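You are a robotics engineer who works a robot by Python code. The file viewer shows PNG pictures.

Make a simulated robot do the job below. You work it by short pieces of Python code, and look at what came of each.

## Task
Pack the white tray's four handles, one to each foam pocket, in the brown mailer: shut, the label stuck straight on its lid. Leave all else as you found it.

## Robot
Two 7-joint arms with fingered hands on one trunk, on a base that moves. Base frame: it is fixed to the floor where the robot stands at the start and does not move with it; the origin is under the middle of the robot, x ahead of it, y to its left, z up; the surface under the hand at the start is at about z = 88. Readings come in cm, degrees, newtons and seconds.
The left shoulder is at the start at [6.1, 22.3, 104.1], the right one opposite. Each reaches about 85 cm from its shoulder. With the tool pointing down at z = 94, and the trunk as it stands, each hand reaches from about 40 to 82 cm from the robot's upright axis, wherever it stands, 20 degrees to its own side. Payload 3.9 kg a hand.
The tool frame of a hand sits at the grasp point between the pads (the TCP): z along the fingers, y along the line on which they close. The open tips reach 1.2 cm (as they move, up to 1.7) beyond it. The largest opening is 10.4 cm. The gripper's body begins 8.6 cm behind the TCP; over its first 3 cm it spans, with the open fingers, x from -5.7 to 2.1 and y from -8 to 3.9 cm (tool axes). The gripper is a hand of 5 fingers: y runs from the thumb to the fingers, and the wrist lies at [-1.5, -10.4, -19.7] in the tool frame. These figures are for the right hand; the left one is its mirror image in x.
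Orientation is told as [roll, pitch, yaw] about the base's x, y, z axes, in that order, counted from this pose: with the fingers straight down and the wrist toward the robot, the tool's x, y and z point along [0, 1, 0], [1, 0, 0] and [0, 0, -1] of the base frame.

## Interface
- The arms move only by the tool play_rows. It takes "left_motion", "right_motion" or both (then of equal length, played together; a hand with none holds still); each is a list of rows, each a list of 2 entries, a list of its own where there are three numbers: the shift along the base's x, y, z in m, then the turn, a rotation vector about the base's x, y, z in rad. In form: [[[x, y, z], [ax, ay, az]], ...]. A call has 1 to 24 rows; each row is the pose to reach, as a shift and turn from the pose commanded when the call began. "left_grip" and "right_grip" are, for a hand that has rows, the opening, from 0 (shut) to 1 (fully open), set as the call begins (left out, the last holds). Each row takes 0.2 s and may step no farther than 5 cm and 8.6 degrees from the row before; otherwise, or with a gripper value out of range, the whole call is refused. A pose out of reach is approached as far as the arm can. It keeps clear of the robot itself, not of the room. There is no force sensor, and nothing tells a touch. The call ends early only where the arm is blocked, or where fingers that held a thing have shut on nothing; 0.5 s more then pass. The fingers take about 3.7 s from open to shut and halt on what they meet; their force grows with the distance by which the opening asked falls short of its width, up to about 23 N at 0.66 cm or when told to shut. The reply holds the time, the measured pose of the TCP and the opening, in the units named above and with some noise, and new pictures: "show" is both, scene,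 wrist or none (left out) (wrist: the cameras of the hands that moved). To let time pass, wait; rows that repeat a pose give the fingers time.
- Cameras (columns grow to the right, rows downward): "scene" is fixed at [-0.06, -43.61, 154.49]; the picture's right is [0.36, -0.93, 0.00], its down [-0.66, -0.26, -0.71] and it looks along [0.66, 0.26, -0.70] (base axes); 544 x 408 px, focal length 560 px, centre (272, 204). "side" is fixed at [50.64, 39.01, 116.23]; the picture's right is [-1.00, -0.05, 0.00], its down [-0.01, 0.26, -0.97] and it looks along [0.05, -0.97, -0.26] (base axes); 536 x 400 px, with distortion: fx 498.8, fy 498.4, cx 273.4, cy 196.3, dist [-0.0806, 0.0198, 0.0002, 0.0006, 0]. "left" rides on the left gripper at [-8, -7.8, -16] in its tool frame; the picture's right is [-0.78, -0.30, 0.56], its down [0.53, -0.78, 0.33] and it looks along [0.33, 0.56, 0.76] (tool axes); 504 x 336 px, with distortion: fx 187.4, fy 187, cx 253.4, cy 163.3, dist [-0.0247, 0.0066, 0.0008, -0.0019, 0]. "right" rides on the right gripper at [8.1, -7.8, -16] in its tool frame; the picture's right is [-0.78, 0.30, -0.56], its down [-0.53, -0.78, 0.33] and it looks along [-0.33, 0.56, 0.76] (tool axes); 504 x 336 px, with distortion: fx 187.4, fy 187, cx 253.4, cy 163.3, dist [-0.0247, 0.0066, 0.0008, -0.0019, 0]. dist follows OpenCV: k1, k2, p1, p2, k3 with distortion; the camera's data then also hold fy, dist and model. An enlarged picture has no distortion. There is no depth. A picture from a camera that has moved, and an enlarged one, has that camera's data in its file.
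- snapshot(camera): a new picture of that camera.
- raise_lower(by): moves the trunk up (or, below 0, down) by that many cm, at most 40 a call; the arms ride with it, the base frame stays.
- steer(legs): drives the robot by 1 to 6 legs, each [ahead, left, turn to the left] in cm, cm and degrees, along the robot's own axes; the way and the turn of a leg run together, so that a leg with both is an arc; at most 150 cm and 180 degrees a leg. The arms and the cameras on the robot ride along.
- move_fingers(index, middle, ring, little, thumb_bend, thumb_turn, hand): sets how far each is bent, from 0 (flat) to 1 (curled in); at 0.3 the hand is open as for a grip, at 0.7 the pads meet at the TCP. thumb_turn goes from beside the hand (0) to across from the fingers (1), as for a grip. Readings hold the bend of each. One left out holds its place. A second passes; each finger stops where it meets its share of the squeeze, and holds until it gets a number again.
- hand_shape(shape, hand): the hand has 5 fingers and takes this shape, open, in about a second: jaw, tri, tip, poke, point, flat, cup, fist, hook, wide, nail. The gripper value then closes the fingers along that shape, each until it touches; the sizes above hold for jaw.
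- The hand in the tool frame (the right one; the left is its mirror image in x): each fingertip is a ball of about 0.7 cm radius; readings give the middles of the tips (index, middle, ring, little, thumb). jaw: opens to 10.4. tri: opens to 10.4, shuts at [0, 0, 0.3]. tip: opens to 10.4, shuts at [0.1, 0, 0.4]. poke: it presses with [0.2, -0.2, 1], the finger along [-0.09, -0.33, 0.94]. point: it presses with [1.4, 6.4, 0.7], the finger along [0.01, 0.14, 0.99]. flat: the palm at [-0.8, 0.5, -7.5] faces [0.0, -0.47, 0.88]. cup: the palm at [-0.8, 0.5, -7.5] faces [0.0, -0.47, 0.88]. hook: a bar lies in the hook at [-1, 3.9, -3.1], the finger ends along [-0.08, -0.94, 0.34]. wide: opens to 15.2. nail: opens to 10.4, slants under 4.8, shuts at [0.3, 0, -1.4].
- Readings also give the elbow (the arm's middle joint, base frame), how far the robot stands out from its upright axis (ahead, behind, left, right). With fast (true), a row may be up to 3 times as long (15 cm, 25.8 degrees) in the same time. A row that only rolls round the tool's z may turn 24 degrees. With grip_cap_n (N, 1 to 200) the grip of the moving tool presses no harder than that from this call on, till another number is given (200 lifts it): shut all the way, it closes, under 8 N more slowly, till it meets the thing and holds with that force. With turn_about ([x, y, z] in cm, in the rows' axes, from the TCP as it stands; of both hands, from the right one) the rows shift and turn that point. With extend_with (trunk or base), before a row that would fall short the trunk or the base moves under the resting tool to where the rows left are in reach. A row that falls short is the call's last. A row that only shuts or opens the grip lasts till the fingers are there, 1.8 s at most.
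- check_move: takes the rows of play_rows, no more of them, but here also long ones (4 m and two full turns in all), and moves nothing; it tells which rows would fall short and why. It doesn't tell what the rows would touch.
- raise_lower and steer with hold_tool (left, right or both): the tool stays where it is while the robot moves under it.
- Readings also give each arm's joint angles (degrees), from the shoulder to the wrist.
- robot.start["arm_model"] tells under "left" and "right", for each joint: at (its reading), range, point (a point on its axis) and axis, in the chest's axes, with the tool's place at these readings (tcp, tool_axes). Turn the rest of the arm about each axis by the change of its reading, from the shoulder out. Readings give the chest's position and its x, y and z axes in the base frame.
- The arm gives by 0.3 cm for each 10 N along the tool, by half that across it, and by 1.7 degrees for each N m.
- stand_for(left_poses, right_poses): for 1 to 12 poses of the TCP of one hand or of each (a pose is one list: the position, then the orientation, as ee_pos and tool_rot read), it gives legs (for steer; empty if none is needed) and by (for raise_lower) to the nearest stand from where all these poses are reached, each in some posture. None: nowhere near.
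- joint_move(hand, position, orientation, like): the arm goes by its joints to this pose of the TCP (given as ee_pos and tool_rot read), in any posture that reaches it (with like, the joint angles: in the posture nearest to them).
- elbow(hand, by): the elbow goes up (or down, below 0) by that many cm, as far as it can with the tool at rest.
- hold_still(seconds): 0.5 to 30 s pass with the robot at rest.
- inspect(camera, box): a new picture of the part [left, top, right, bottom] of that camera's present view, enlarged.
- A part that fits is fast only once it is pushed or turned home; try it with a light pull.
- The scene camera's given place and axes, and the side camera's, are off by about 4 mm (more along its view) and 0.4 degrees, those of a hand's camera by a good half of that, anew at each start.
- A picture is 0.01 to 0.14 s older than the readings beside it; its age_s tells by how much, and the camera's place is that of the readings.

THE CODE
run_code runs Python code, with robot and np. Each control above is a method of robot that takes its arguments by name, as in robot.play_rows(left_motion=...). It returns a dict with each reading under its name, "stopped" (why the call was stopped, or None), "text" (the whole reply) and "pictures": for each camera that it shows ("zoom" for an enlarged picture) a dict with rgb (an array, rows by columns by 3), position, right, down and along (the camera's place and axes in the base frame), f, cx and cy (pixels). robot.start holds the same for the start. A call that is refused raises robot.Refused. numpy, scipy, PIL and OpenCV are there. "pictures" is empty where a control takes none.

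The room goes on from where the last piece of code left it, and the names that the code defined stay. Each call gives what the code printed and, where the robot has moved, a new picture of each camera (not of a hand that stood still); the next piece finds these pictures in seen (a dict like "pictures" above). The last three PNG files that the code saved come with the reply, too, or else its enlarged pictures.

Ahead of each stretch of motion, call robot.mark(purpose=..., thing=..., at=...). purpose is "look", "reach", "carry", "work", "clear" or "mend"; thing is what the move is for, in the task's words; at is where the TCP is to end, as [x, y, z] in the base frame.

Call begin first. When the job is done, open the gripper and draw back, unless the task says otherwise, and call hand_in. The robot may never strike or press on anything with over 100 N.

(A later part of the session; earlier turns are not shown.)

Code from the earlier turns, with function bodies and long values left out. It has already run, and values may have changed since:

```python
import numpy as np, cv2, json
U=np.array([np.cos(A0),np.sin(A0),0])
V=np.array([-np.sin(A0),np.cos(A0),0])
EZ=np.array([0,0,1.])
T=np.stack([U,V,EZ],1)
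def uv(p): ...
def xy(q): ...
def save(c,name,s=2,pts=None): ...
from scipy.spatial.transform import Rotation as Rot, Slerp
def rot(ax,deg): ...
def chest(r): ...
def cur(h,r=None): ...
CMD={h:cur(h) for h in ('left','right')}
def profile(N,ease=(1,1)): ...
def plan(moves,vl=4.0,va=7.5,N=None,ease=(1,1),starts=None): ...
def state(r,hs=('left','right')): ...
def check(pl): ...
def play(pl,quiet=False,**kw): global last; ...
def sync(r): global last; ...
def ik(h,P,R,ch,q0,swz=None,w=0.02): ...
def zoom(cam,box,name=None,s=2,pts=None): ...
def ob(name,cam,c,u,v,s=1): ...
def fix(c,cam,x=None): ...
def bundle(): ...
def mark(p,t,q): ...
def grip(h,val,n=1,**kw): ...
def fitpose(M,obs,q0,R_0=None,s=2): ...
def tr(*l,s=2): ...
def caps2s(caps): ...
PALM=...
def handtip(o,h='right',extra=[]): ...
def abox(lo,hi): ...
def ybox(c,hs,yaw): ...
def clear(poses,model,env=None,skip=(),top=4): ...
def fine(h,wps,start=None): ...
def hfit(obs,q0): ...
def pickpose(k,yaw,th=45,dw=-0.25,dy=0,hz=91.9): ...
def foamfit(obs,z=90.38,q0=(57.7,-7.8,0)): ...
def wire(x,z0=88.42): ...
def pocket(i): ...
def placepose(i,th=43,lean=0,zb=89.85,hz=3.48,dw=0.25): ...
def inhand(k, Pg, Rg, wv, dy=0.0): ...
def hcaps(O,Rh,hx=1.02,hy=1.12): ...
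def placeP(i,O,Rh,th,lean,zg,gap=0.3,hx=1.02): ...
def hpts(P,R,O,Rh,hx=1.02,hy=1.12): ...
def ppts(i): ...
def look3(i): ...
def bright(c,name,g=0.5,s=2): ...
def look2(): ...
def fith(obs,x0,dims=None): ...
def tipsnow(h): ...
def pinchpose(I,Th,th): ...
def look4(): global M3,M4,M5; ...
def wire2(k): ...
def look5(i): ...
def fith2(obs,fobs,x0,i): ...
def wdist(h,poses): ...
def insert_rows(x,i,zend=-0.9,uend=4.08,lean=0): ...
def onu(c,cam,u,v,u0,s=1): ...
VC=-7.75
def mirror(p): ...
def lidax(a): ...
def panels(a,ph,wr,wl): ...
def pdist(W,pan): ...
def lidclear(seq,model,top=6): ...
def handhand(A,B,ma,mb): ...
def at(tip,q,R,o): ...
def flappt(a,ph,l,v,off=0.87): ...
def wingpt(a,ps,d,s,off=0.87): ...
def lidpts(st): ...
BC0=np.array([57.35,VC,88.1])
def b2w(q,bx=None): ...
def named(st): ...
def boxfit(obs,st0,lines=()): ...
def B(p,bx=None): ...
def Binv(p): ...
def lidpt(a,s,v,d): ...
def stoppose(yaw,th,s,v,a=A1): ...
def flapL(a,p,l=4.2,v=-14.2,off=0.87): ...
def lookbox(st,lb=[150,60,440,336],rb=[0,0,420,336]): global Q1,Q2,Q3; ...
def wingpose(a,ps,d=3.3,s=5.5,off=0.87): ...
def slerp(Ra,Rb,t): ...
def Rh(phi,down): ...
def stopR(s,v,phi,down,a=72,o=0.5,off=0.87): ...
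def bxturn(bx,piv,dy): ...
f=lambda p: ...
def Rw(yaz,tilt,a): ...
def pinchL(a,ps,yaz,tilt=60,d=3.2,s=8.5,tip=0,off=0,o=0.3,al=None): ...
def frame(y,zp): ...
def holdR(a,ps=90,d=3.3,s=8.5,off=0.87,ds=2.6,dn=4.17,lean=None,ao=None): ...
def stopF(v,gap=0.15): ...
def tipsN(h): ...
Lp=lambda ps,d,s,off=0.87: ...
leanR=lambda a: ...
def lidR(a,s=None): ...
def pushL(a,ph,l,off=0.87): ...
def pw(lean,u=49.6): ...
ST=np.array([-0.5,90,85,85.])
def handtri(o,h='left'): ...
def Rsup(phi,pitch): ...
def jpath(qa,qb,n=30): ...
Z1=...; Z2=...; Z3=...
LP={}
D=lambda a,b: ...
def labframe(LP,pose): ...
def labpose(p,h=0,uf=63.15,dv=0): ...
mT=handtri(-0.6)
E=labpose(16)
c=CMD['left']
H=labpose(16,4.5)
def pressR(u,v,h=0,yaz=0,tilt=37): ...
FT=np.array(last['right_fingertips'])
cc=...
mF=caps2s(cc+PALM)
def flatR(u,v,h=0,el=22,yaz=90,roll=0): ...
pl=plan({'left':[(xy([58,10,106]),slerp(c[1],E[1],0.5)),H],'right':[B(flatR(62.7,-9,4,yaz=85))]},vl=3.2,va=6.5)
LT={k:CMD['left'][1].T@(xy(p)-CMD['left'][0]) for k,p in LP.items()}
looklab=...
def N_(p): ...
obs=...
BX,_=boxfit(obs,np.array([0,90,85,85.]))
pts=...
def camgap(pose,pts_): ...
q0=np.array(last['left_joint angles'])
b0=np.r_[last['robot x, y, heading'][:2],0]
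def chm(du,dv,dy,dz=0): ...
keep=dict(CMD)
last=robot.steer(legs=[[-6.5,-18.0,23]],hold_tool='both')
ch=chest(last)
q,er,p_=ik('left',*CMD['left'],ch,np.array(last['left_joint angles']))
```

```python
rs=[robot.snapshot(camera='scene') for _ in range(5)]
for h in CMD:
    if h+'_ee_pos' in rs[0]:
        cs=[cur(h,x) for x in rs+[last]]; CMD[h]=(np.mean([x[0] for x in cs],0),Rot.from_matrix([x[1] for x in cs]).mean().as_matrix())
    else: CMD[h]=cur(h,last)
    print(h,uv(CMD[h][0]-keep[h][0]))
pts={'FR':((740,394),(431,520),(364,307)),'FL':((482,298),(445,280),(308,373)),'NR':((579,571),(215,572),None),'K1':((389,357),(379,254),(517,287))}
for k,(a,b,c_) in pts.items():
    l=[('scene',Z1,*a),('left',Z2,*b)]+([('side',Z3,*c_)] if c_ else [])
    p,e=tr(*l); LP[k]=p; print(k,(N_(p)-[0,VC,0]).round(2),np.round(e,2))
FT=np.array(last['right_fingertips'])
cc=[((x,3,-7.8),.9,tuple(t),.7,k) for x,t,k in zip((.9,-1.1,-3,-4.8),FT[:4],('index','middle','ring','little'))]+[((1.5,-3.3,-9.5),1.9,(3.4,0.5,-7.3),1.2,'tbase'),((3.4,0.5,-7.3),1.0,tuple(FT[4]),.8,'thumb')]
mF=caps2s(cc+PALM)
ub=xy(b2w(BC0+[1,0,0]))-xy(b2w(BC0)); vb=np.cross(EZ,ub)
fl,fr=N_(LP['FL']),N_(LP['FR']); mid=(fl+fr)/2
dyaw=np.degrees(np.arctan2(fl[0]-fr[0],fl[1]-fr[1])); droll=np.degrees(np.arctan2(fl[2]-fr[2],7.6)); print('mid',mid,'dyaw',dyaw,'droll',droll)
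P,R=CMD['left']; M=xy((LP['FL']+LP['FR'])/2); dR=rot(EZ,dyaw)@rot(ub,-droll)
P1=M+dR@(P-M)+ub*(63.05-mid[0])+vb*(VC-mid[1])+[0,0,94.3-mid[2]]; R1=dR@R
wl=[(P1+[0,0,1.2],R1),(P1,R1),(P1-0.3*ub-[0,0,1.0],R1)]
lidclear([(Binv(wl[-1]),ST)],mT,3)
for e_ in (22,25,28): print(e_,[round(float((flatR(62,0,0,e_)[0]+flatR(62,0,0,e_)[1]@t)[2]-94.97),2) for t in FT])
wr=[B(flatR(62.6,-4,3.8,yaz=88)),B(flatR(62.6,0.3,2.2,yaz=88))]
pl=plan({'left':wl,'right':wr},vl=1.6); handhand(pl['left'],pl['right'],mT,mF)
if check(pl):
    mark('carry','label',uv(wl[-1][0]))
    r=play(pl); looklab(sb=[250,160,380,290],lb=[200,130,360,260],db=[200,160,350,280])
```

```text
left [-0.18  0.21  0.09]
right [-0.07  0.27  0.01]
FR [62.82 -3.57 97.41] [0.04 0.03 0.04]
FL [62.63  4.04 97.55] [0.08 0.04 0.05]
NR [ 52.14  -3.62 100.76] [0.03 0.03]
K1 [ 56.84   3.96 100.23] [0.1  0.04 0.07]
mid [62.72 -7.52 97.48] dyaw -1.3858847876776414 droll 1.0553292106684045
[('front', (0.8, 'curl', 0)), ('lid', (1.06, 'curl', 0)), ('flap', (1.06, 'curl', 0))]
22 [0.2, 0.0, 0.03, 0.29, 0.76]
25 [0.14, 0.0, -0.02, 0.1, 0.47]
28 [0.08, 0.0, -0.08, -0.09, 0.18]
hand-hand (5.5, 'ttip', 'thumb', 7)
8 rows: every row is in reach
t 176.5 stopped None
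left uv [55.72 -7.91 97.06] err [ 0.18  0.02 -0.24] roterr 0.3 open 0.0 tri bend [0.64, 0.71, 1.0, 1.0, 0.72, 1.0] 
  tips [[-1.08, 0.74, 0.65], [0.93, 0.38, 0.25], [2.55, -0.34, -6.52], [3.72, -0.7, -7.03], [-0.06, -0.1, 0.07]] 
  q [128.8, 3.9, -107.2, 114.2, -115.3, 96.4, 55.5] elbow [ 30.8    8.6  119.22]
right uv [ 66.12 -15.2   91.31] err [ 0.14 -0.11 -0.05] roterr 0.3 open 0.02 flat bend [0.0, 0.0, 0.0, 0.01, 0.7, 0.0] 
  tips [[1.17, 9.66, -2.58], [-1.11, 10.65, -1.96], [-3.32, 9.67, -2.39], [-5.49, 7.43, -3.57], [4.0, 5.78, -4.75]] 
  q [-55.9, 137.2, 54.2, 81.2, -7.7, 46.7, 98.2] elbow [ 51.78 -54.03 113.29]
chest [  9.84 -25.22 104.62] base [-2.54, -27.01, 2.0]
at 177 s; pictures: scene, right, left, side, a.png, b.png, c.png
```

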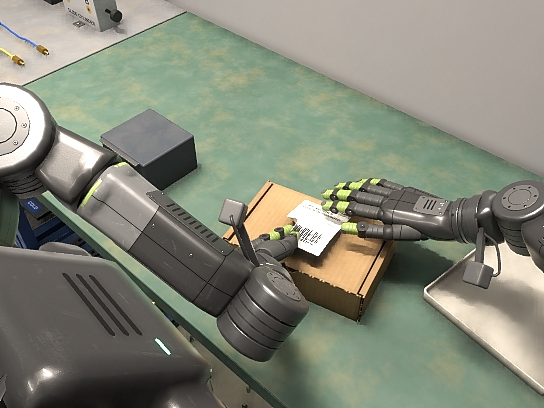

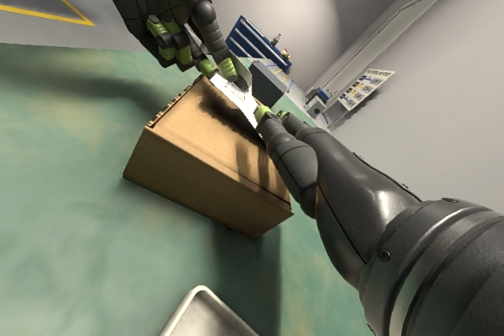

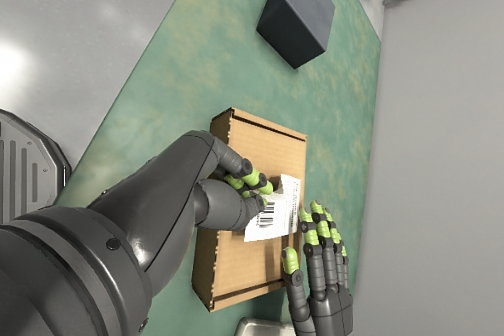

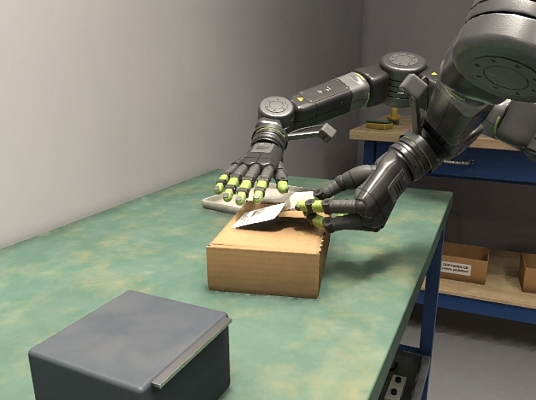

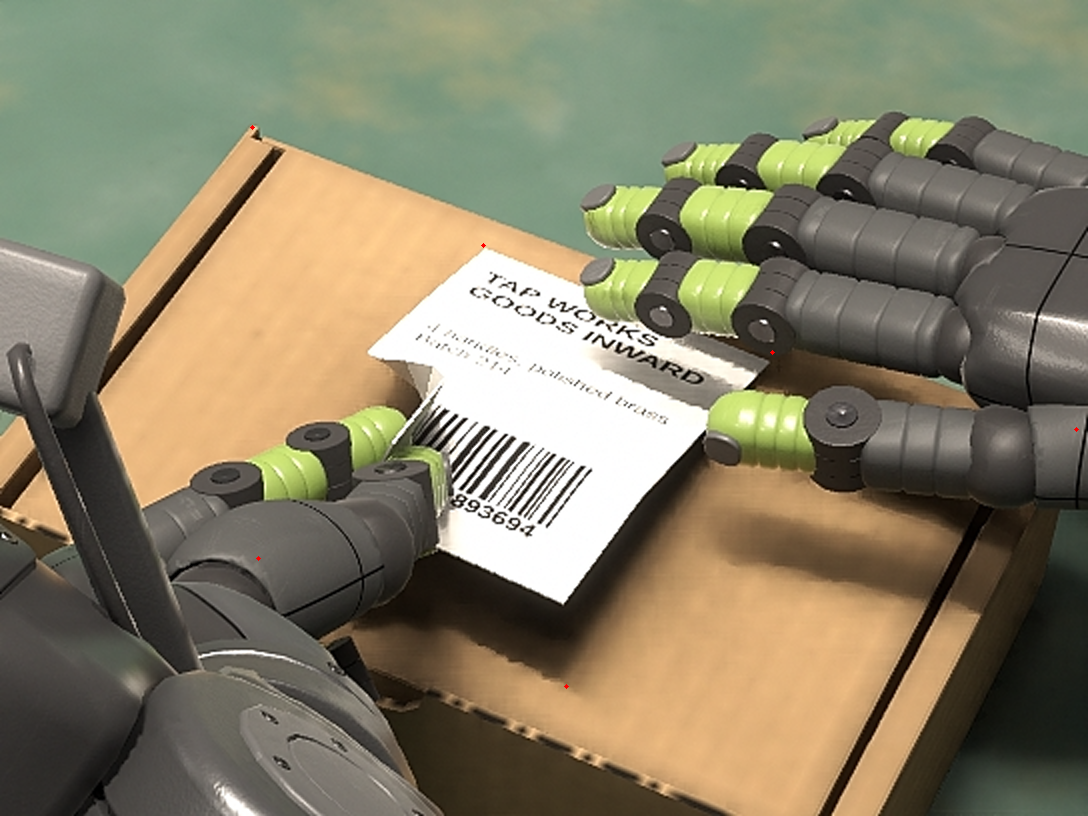

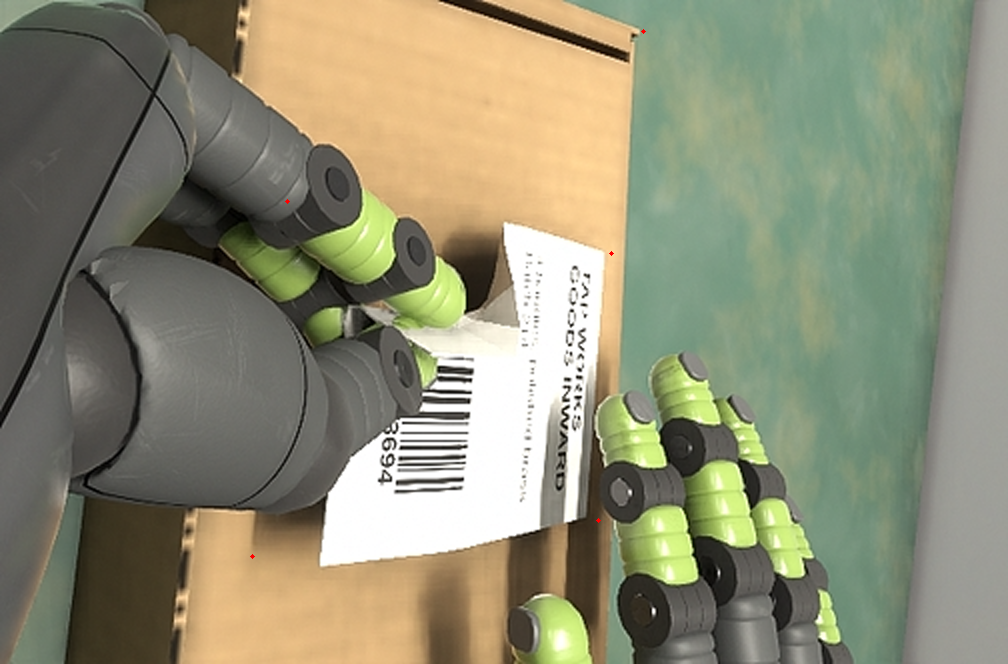

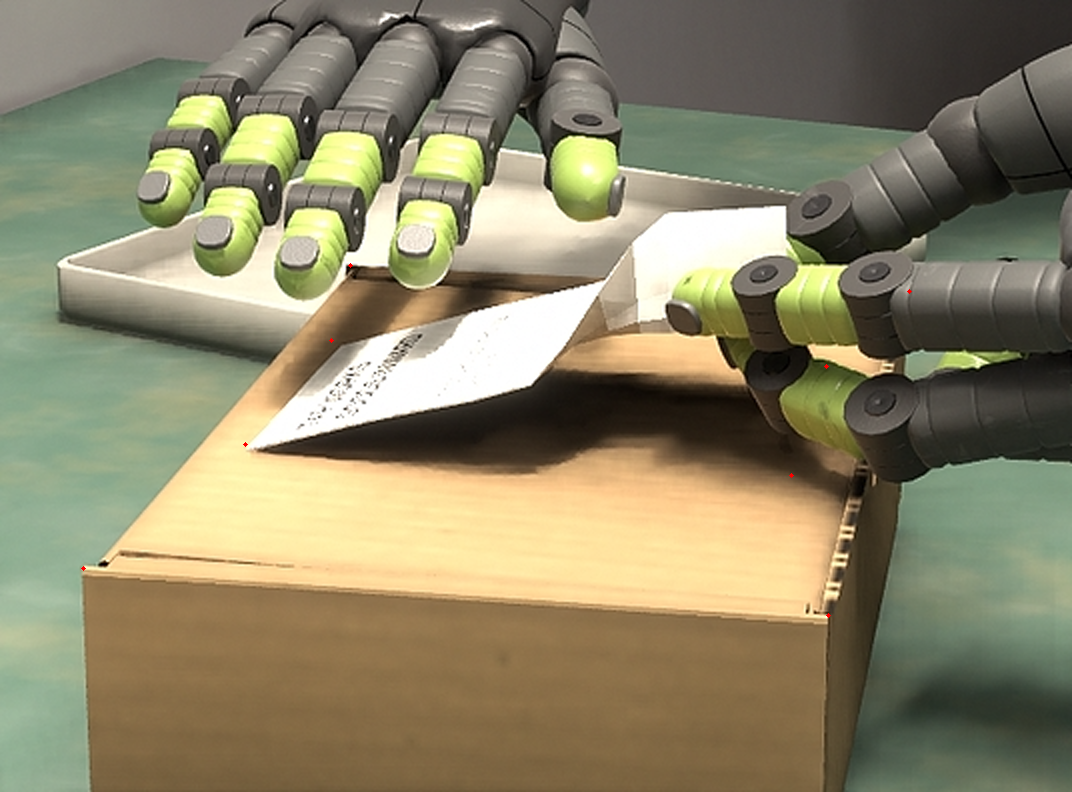

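```python
for k,l in {'FL':[('scene',Z1,485,249),('left',Z2,604,252),('side',Z3,248,450)],'FR':[('scene',Z1,769,361),('left',Z2,586,518),('side',Z3,340,345)]}.items(): print(k,(N_(tr(*l)[0])-[0,VC,0]).round(2))
P,R=CMD['left']
wr=[B(flatR(62.4,0.35,0.6,yaz=88,roll=2.2)),B(flatR(62.4,0.35,-0.3,yaz=88,roll=2.2))]
pl=plan({'left':[(P+0.1*ub-[0,0,0.2],R)],'right':wr},vl=0.8)
if check(pl):
    mark('work','label',uv(wr[-1][0]))
    r=play(pl); looklab(sb=[250,160,380,290],lb=[200,130,360,260],db=[200,160,350,280]); print([ (N_(t)-[0,VC,0]).round(2) for t in tipsnow('right')])
```

```text
FL [63.12  3.79 94.15]
FR [62.93 -3.81 94.16]
5 rows: every row is in reach
t 178.1 stopped None
left uv [55.77 -7.77 97.04] err [ 0.13  0.13 -0.06] roterr 0.2 open 0.0 tri bend [0.64, 0.71, 1.0, 1.0, 0.7, 1.0] 
  tips [[-1.08, 0.74, 0.65], [0.93, 0.38, 0.25], [2.55, -0.34, -6.52], [3.72, -0.7, -7.03], [-0.11, -0.06, 0.18]] 
  q [129.0, 3.9, -107.1, 114.1, -115.3, 96.4, 55.4] elbow [ 30.88   8.45 118.99]
right uv [ 66.1  -15.09  88.82] err [ 0.11 -0.04 -0.  ] roterr 0.3 open 0.02 flat bend [0.0, 0.0, 0.0, 0.01, 0.7, 0.0] 
  tips [[1.22, 9.7, -2.49], [-1.1, 10.66, -2.02], [-3.32, 9.67, -2.39], [-5.49, 7.43, -3.57], [4.0, 5.78, -4.75]] 
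  q [-58.7, 135.8, 55.6, 83.4, -9.4, 43.0, 95.2] elbow [ 52.03 -54.58 111.53]
chest [  9.79 -25.25 104.73] base [-2.54, -27.01, 2.0]
[array([60.02, -0.65, 94.7 ]), array([62.41,  0.38, 94.7 ]), array([64.58, -0.74, 94.8 ]), array([66.65, -3.39, 95.2 ]), array([57.09, -5.08, 95.1 ])]
at 178 s; pictures: scene, right, side, a.png, b.png, c.png
```

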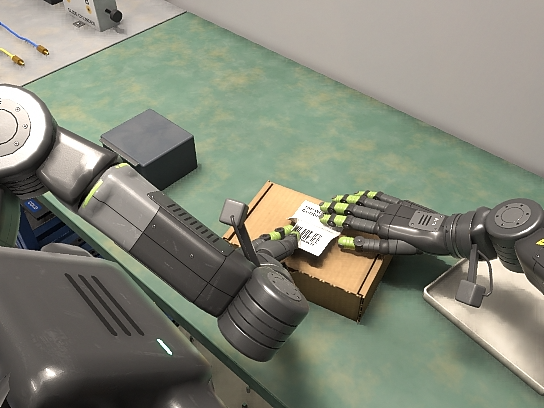

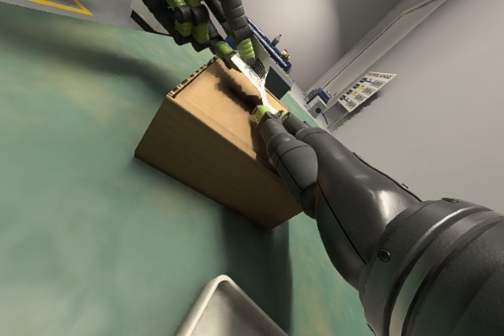

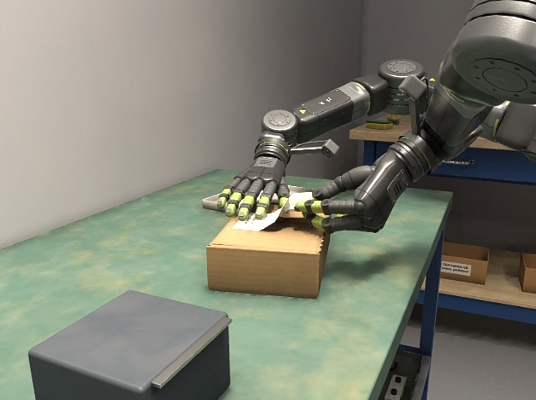

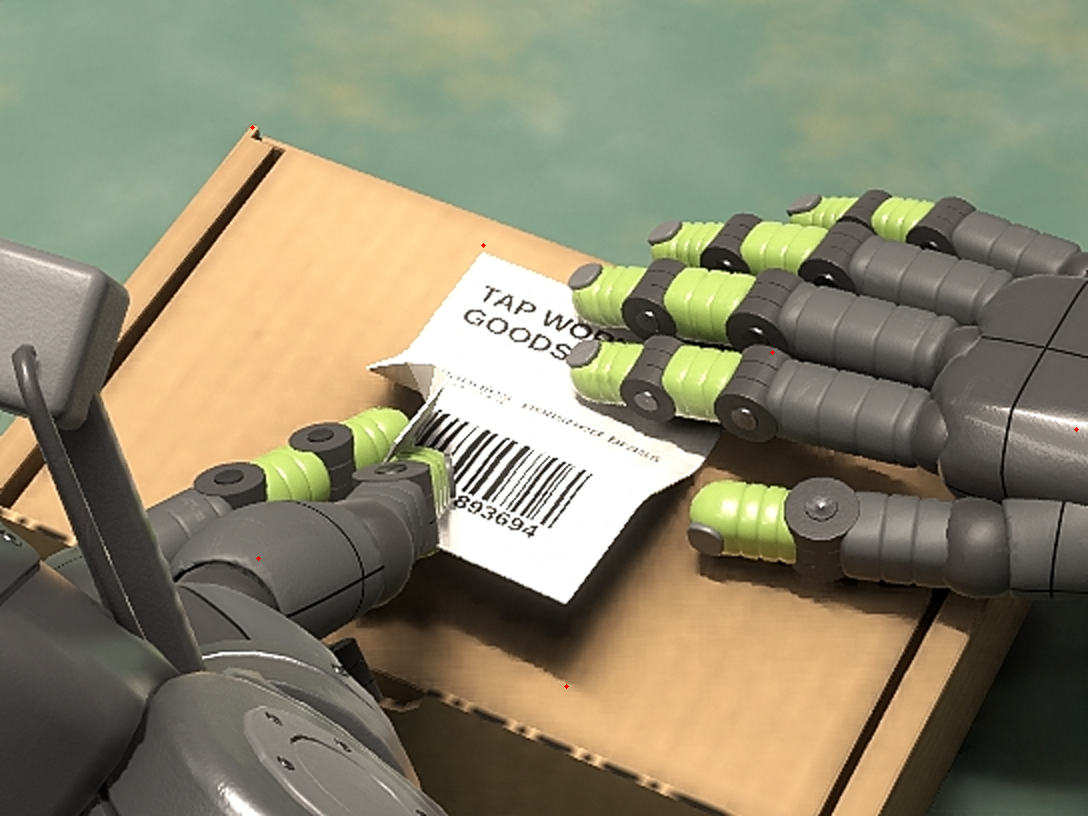

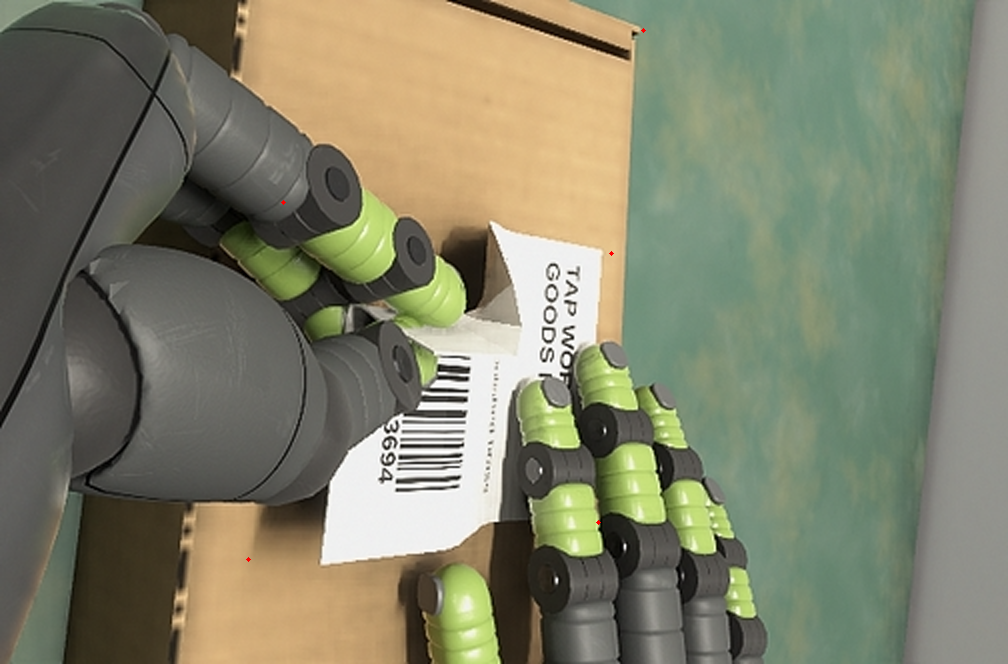

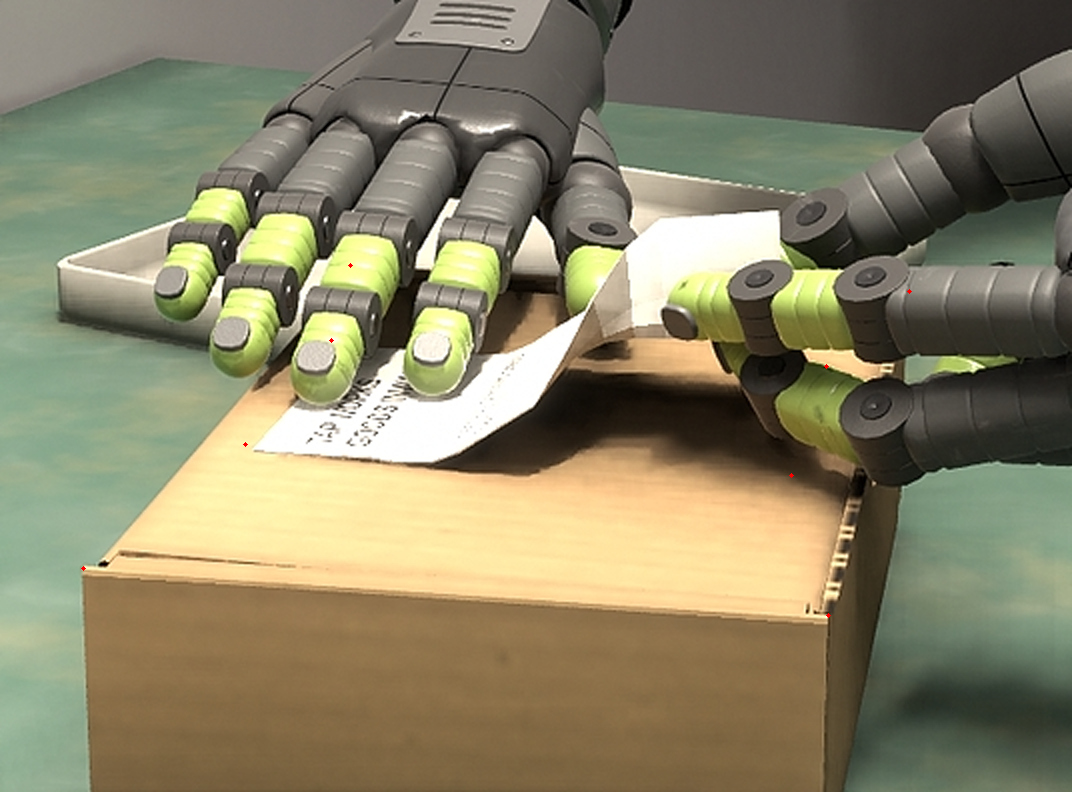

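```python
mark('clear','label',uv(CMD['left'][0]-3.5*ub))
r=grip('left',1.5/10.4); looklab(sb=[250,160,380,290],lb=[200,130,360,260],db=[200,160,350,280])
```

```text
t 179.6 stopped None
left uv [55.7  -7.83 97.23] err [0.06 0.07 0.13] roterr 0.4 open 1.77 tri bend [0.64, 0.6, 0.96, 0.98, 0.65, 1.0] 
  tips [[-0.77, 1.5, 0.39], [0.71, 1.95, 0.34], [2.52, -0.68, -5.68], [3.53, -0.78, -6.41], [0.05, -1.55, 0.3]] 
  q [129.0, 4.0, -107.0, 113.9, -115.2, 96.5, 55.2] elbow [ 30.88   8.59 119.27]
chest [  9.76 -25.27 104.74] base [-2.54, -27.01, 2.0]
at 180 s; pictures: scene, left, side, a.png, b.png, c.png
```

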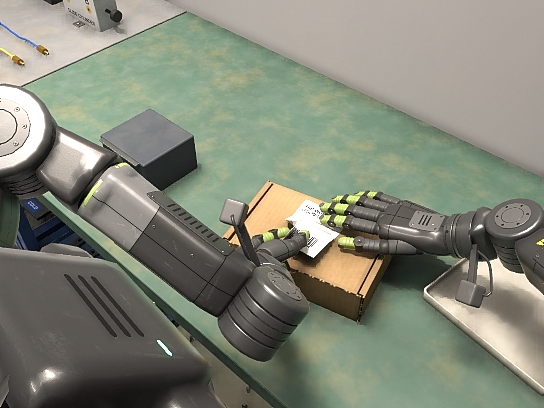

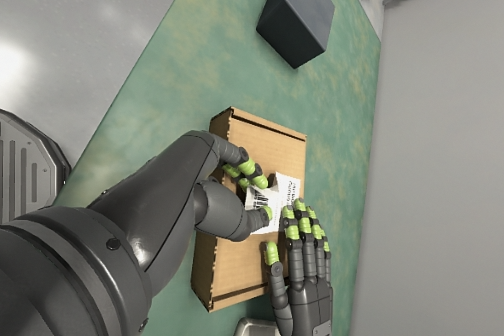

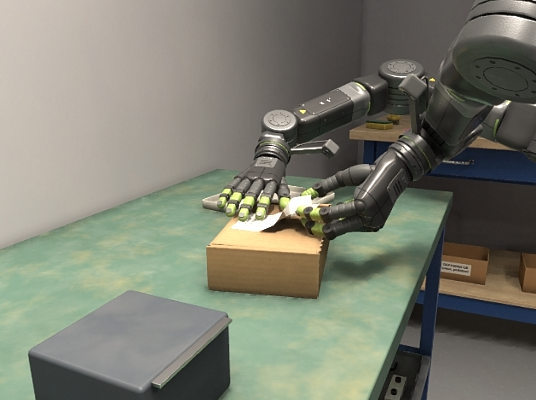

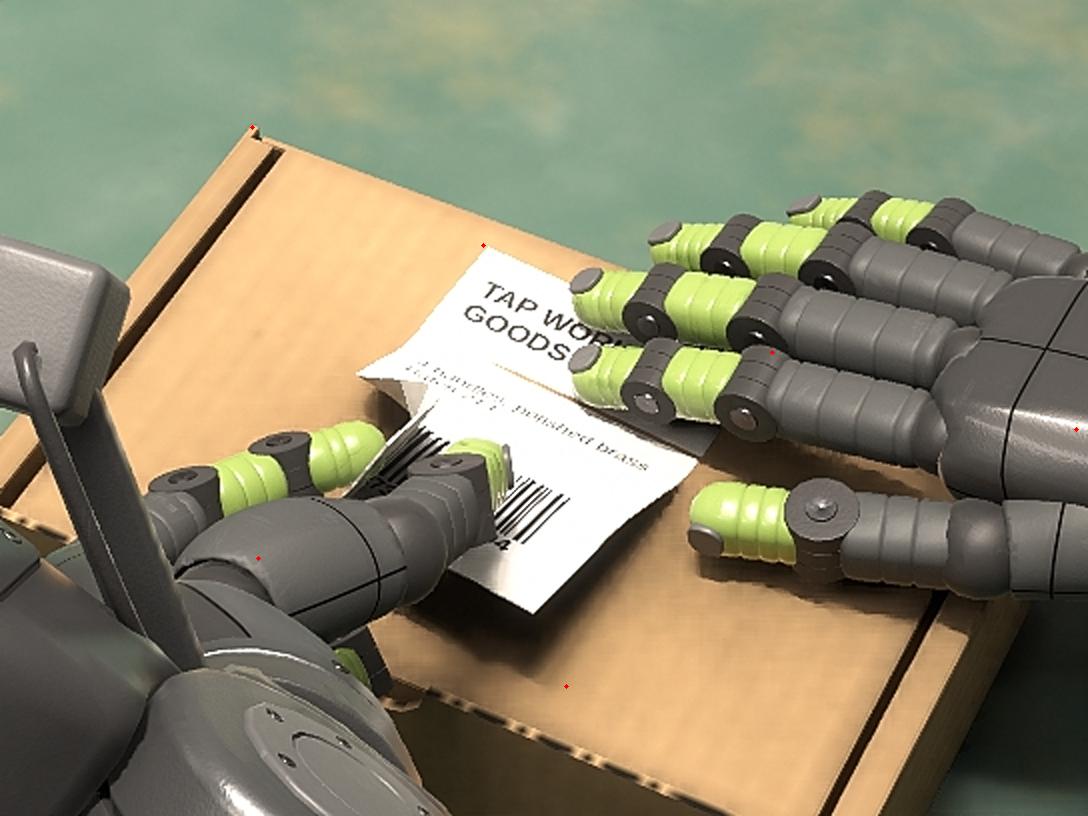

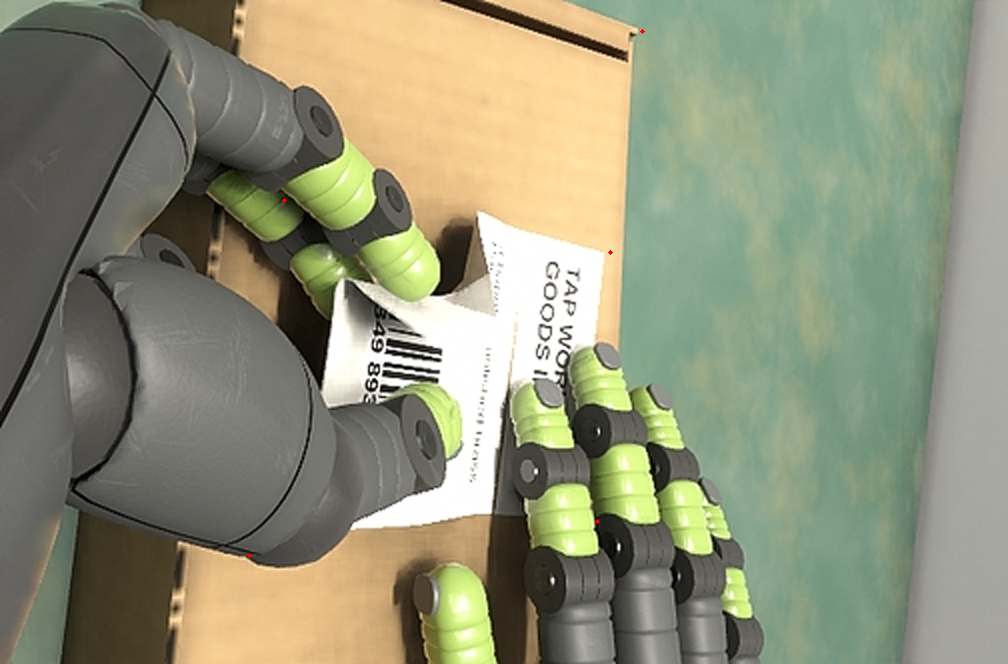

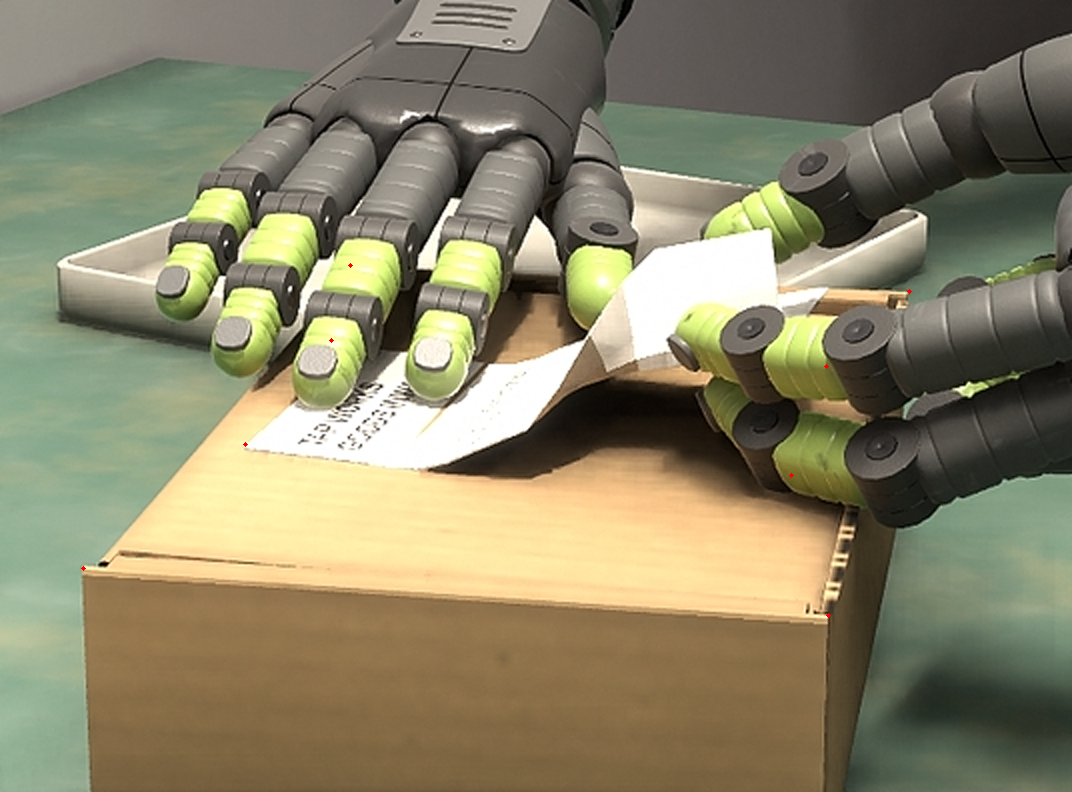

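```python
for k,l in {'FL':[('scene',Z1,487,247),('left',Z2,603,252),('side',Z3,246,448)],'E3':[('scene',Z1,405,346),('left',Z2,508,229),('side',Z3,420,468)],'K1':[('scene',Z1,357,375),('left',Z2,478,212),('side',Z3,529,431)],'NR':[('scene',Z1,533,613),('side',Z3,827,289)],'R3':[('scene',Z1,700,456),('left',Z2,493,513)]}.items(): print(k,(N_(tr(*l)[0])-[0,VC,0]).round(2))
print([ (N_(t)-[0,VC,0]).round(2) for t in tipsnow('left')]); print([ (N_(t)-[0,VC,0]).round(2) for t in tipsnow('right')]); state(last)
z=zoom('scene',[278,192,348,260],'a.png'); z=zoom('right',[190,50,290,140],'b.png'); z=zoom('side',[225,185,315,245],'c.png')
```

```text
FL [63.15  3.78 94.16]
E3 [59.33  4.04 94.01]
K1 [57.07  4.18 95.05]
NR [51.66 -2.93 96.34]
R3 [59.65 -3.52 93.75]
[array([53.58,  2.22, 96.7 ]), array([53.04,  1.74, 95.1 ]), array([46.76, -0.31, 97.1 ]), array([45.82, -0.84, 96.6 ]), array([53.28, -0.75, 97.9 ])]
[array([60.04, -0.75, 94.6 ]), array([62.42,  0.28, 94.6 ]), array([64.58, -0.74, 94.8 ]), array([66.65, -3.39, 95.2 ]), array([57.09, -5.08, 95.1 ])]
t 179.6 stopped None
left uv [55.7  -7.83 97.23] err [0.06 0.07 0.13] roterr 0.4 open 1.77 tri bend [0.64, 0.6, 0.96, 0.98, 0.65, 1.0] 
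  tips [[-0.77, 1.5, 0.39], [0.71, 1.95, 0.34], [2.52, -0.68, -5.68], [3.53, -0.78, -6.41], [0.05, -1.55, 0.3]] 
  q [129.0, 4.0, -107.0, 113.9, -115.2, 96.5, 55.2] elbow [ 30.88   8.59 119.27]
right uv [ 66.08 -15.09  88.81] err [ 0.09 -0.04 -0.01] roterr 0.4 open 0.02 flat bend [0.0, 0.0, 0.0, 0.01, 0.7, 0.0] 
  tips [[1.24, 9.6, -2.34], [-1.06, 10.61, -1.93], [-3.32, 9.67, -2.39], [-5.49, 7.43, -3.57], [4.0, 5.78, -4.75]] 
  q [-58.8, 135.9, 55.7, 83.3, -9.3, 43.1, 95.1] elbow [ 52.03 -54.58 111.53]
chest [  9.76 -25.27 104.74] base [-2.54, -27.01, 2.0]
at 180 s; pictures: scene, side, a.png, b.png, c.png
```

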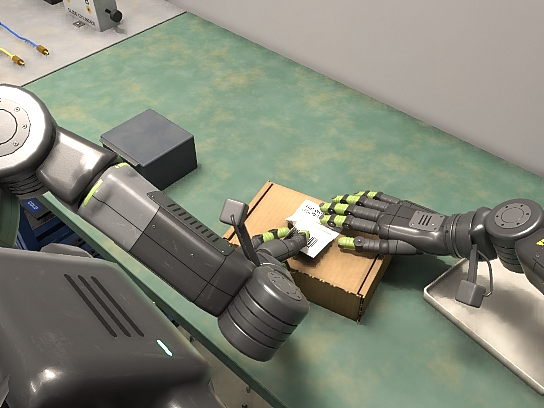

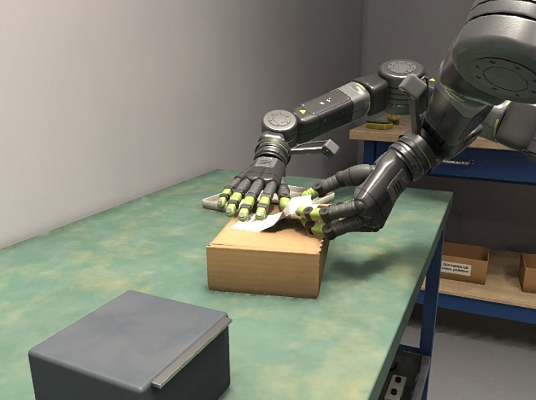

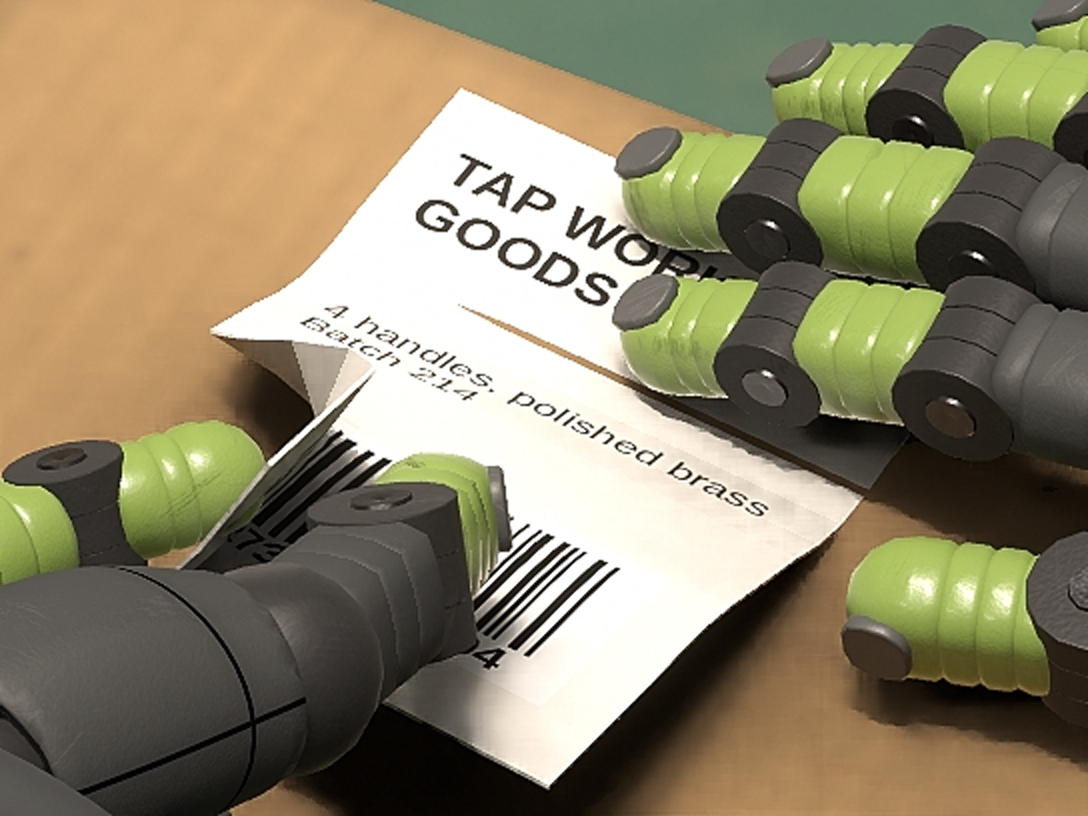

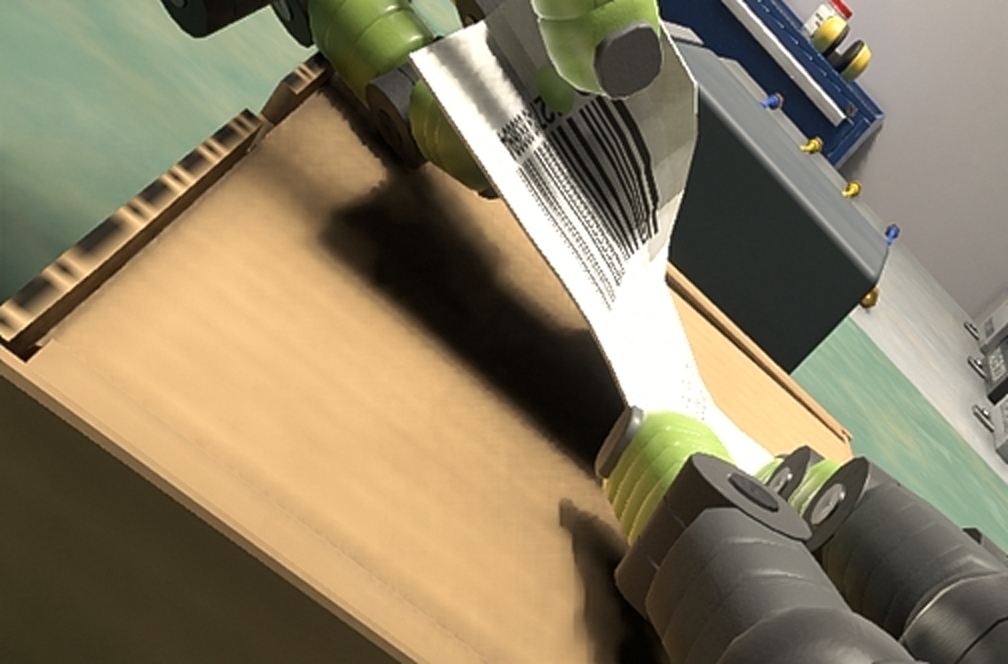

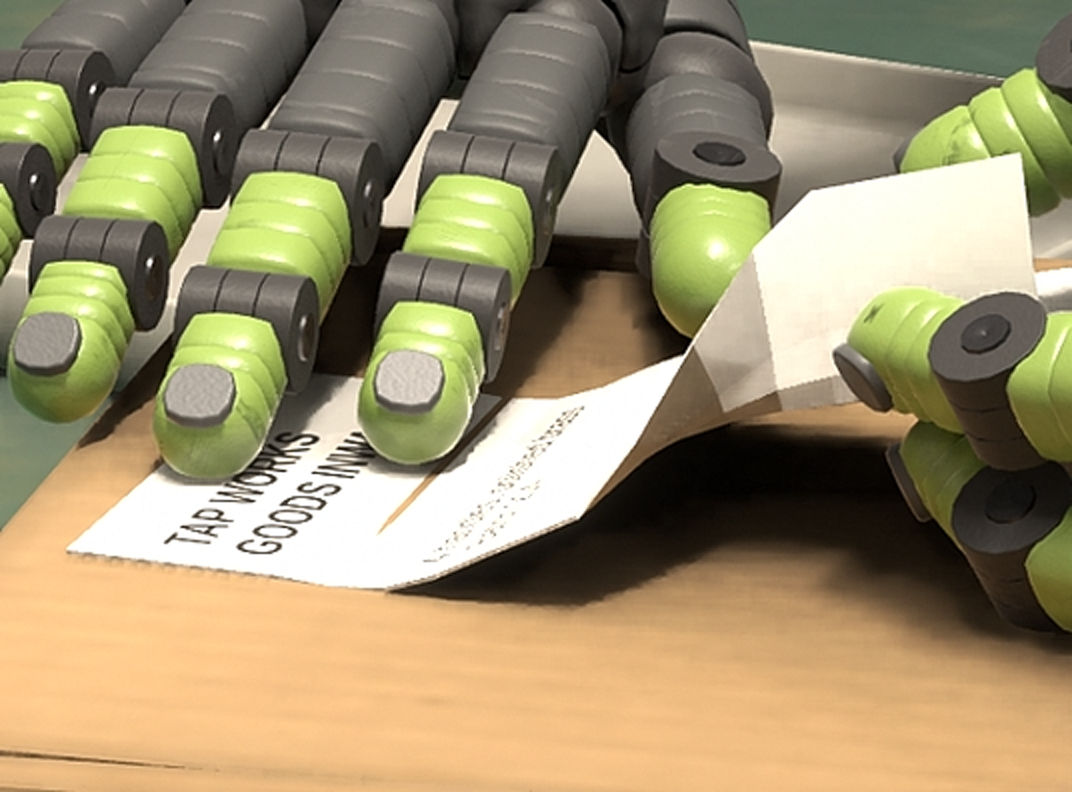

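```python
P,R=CMD['left']
pl=plan({'left':[(P-0.85*vb+[0,0,0.15]+0.03*ub,R)]},vl=0.45)
mark('mend','label',uv(pl['left'][-1][0]))
r=play(pl); looklab(sb=[250,160,380,290],lb=[200,130,360,260],db=[200,160,350,280])
```

```text
t 180.7 stopped None
left uv [56.04 -8.81 97.11] err [ 0.17 -0.08 -0.14] roterr 0.3 open 1.44 tri bend [0.64, 0.64, 0.95, 0.96, 0.65, 1.0] 
  tips [[-0.86, 1.4, 0.45], [0.82, 1.48, 0.4], [2.47, -0.7, -5.51], [3.66, -0.88, -6.15], [-0.05, -1.72, 0.27]] 
  q [128.9, 2.5, -106.4, 112.8, -114.7, 96.9, 55.3] elbow [ 31.14   8.25 119.28]
chest [  9.77 -25.25 104.73] base [-2.54, -27.01, 2.0]
at 181 s; pictures: scene, right, left, side, a.png, b.png, c.png
```

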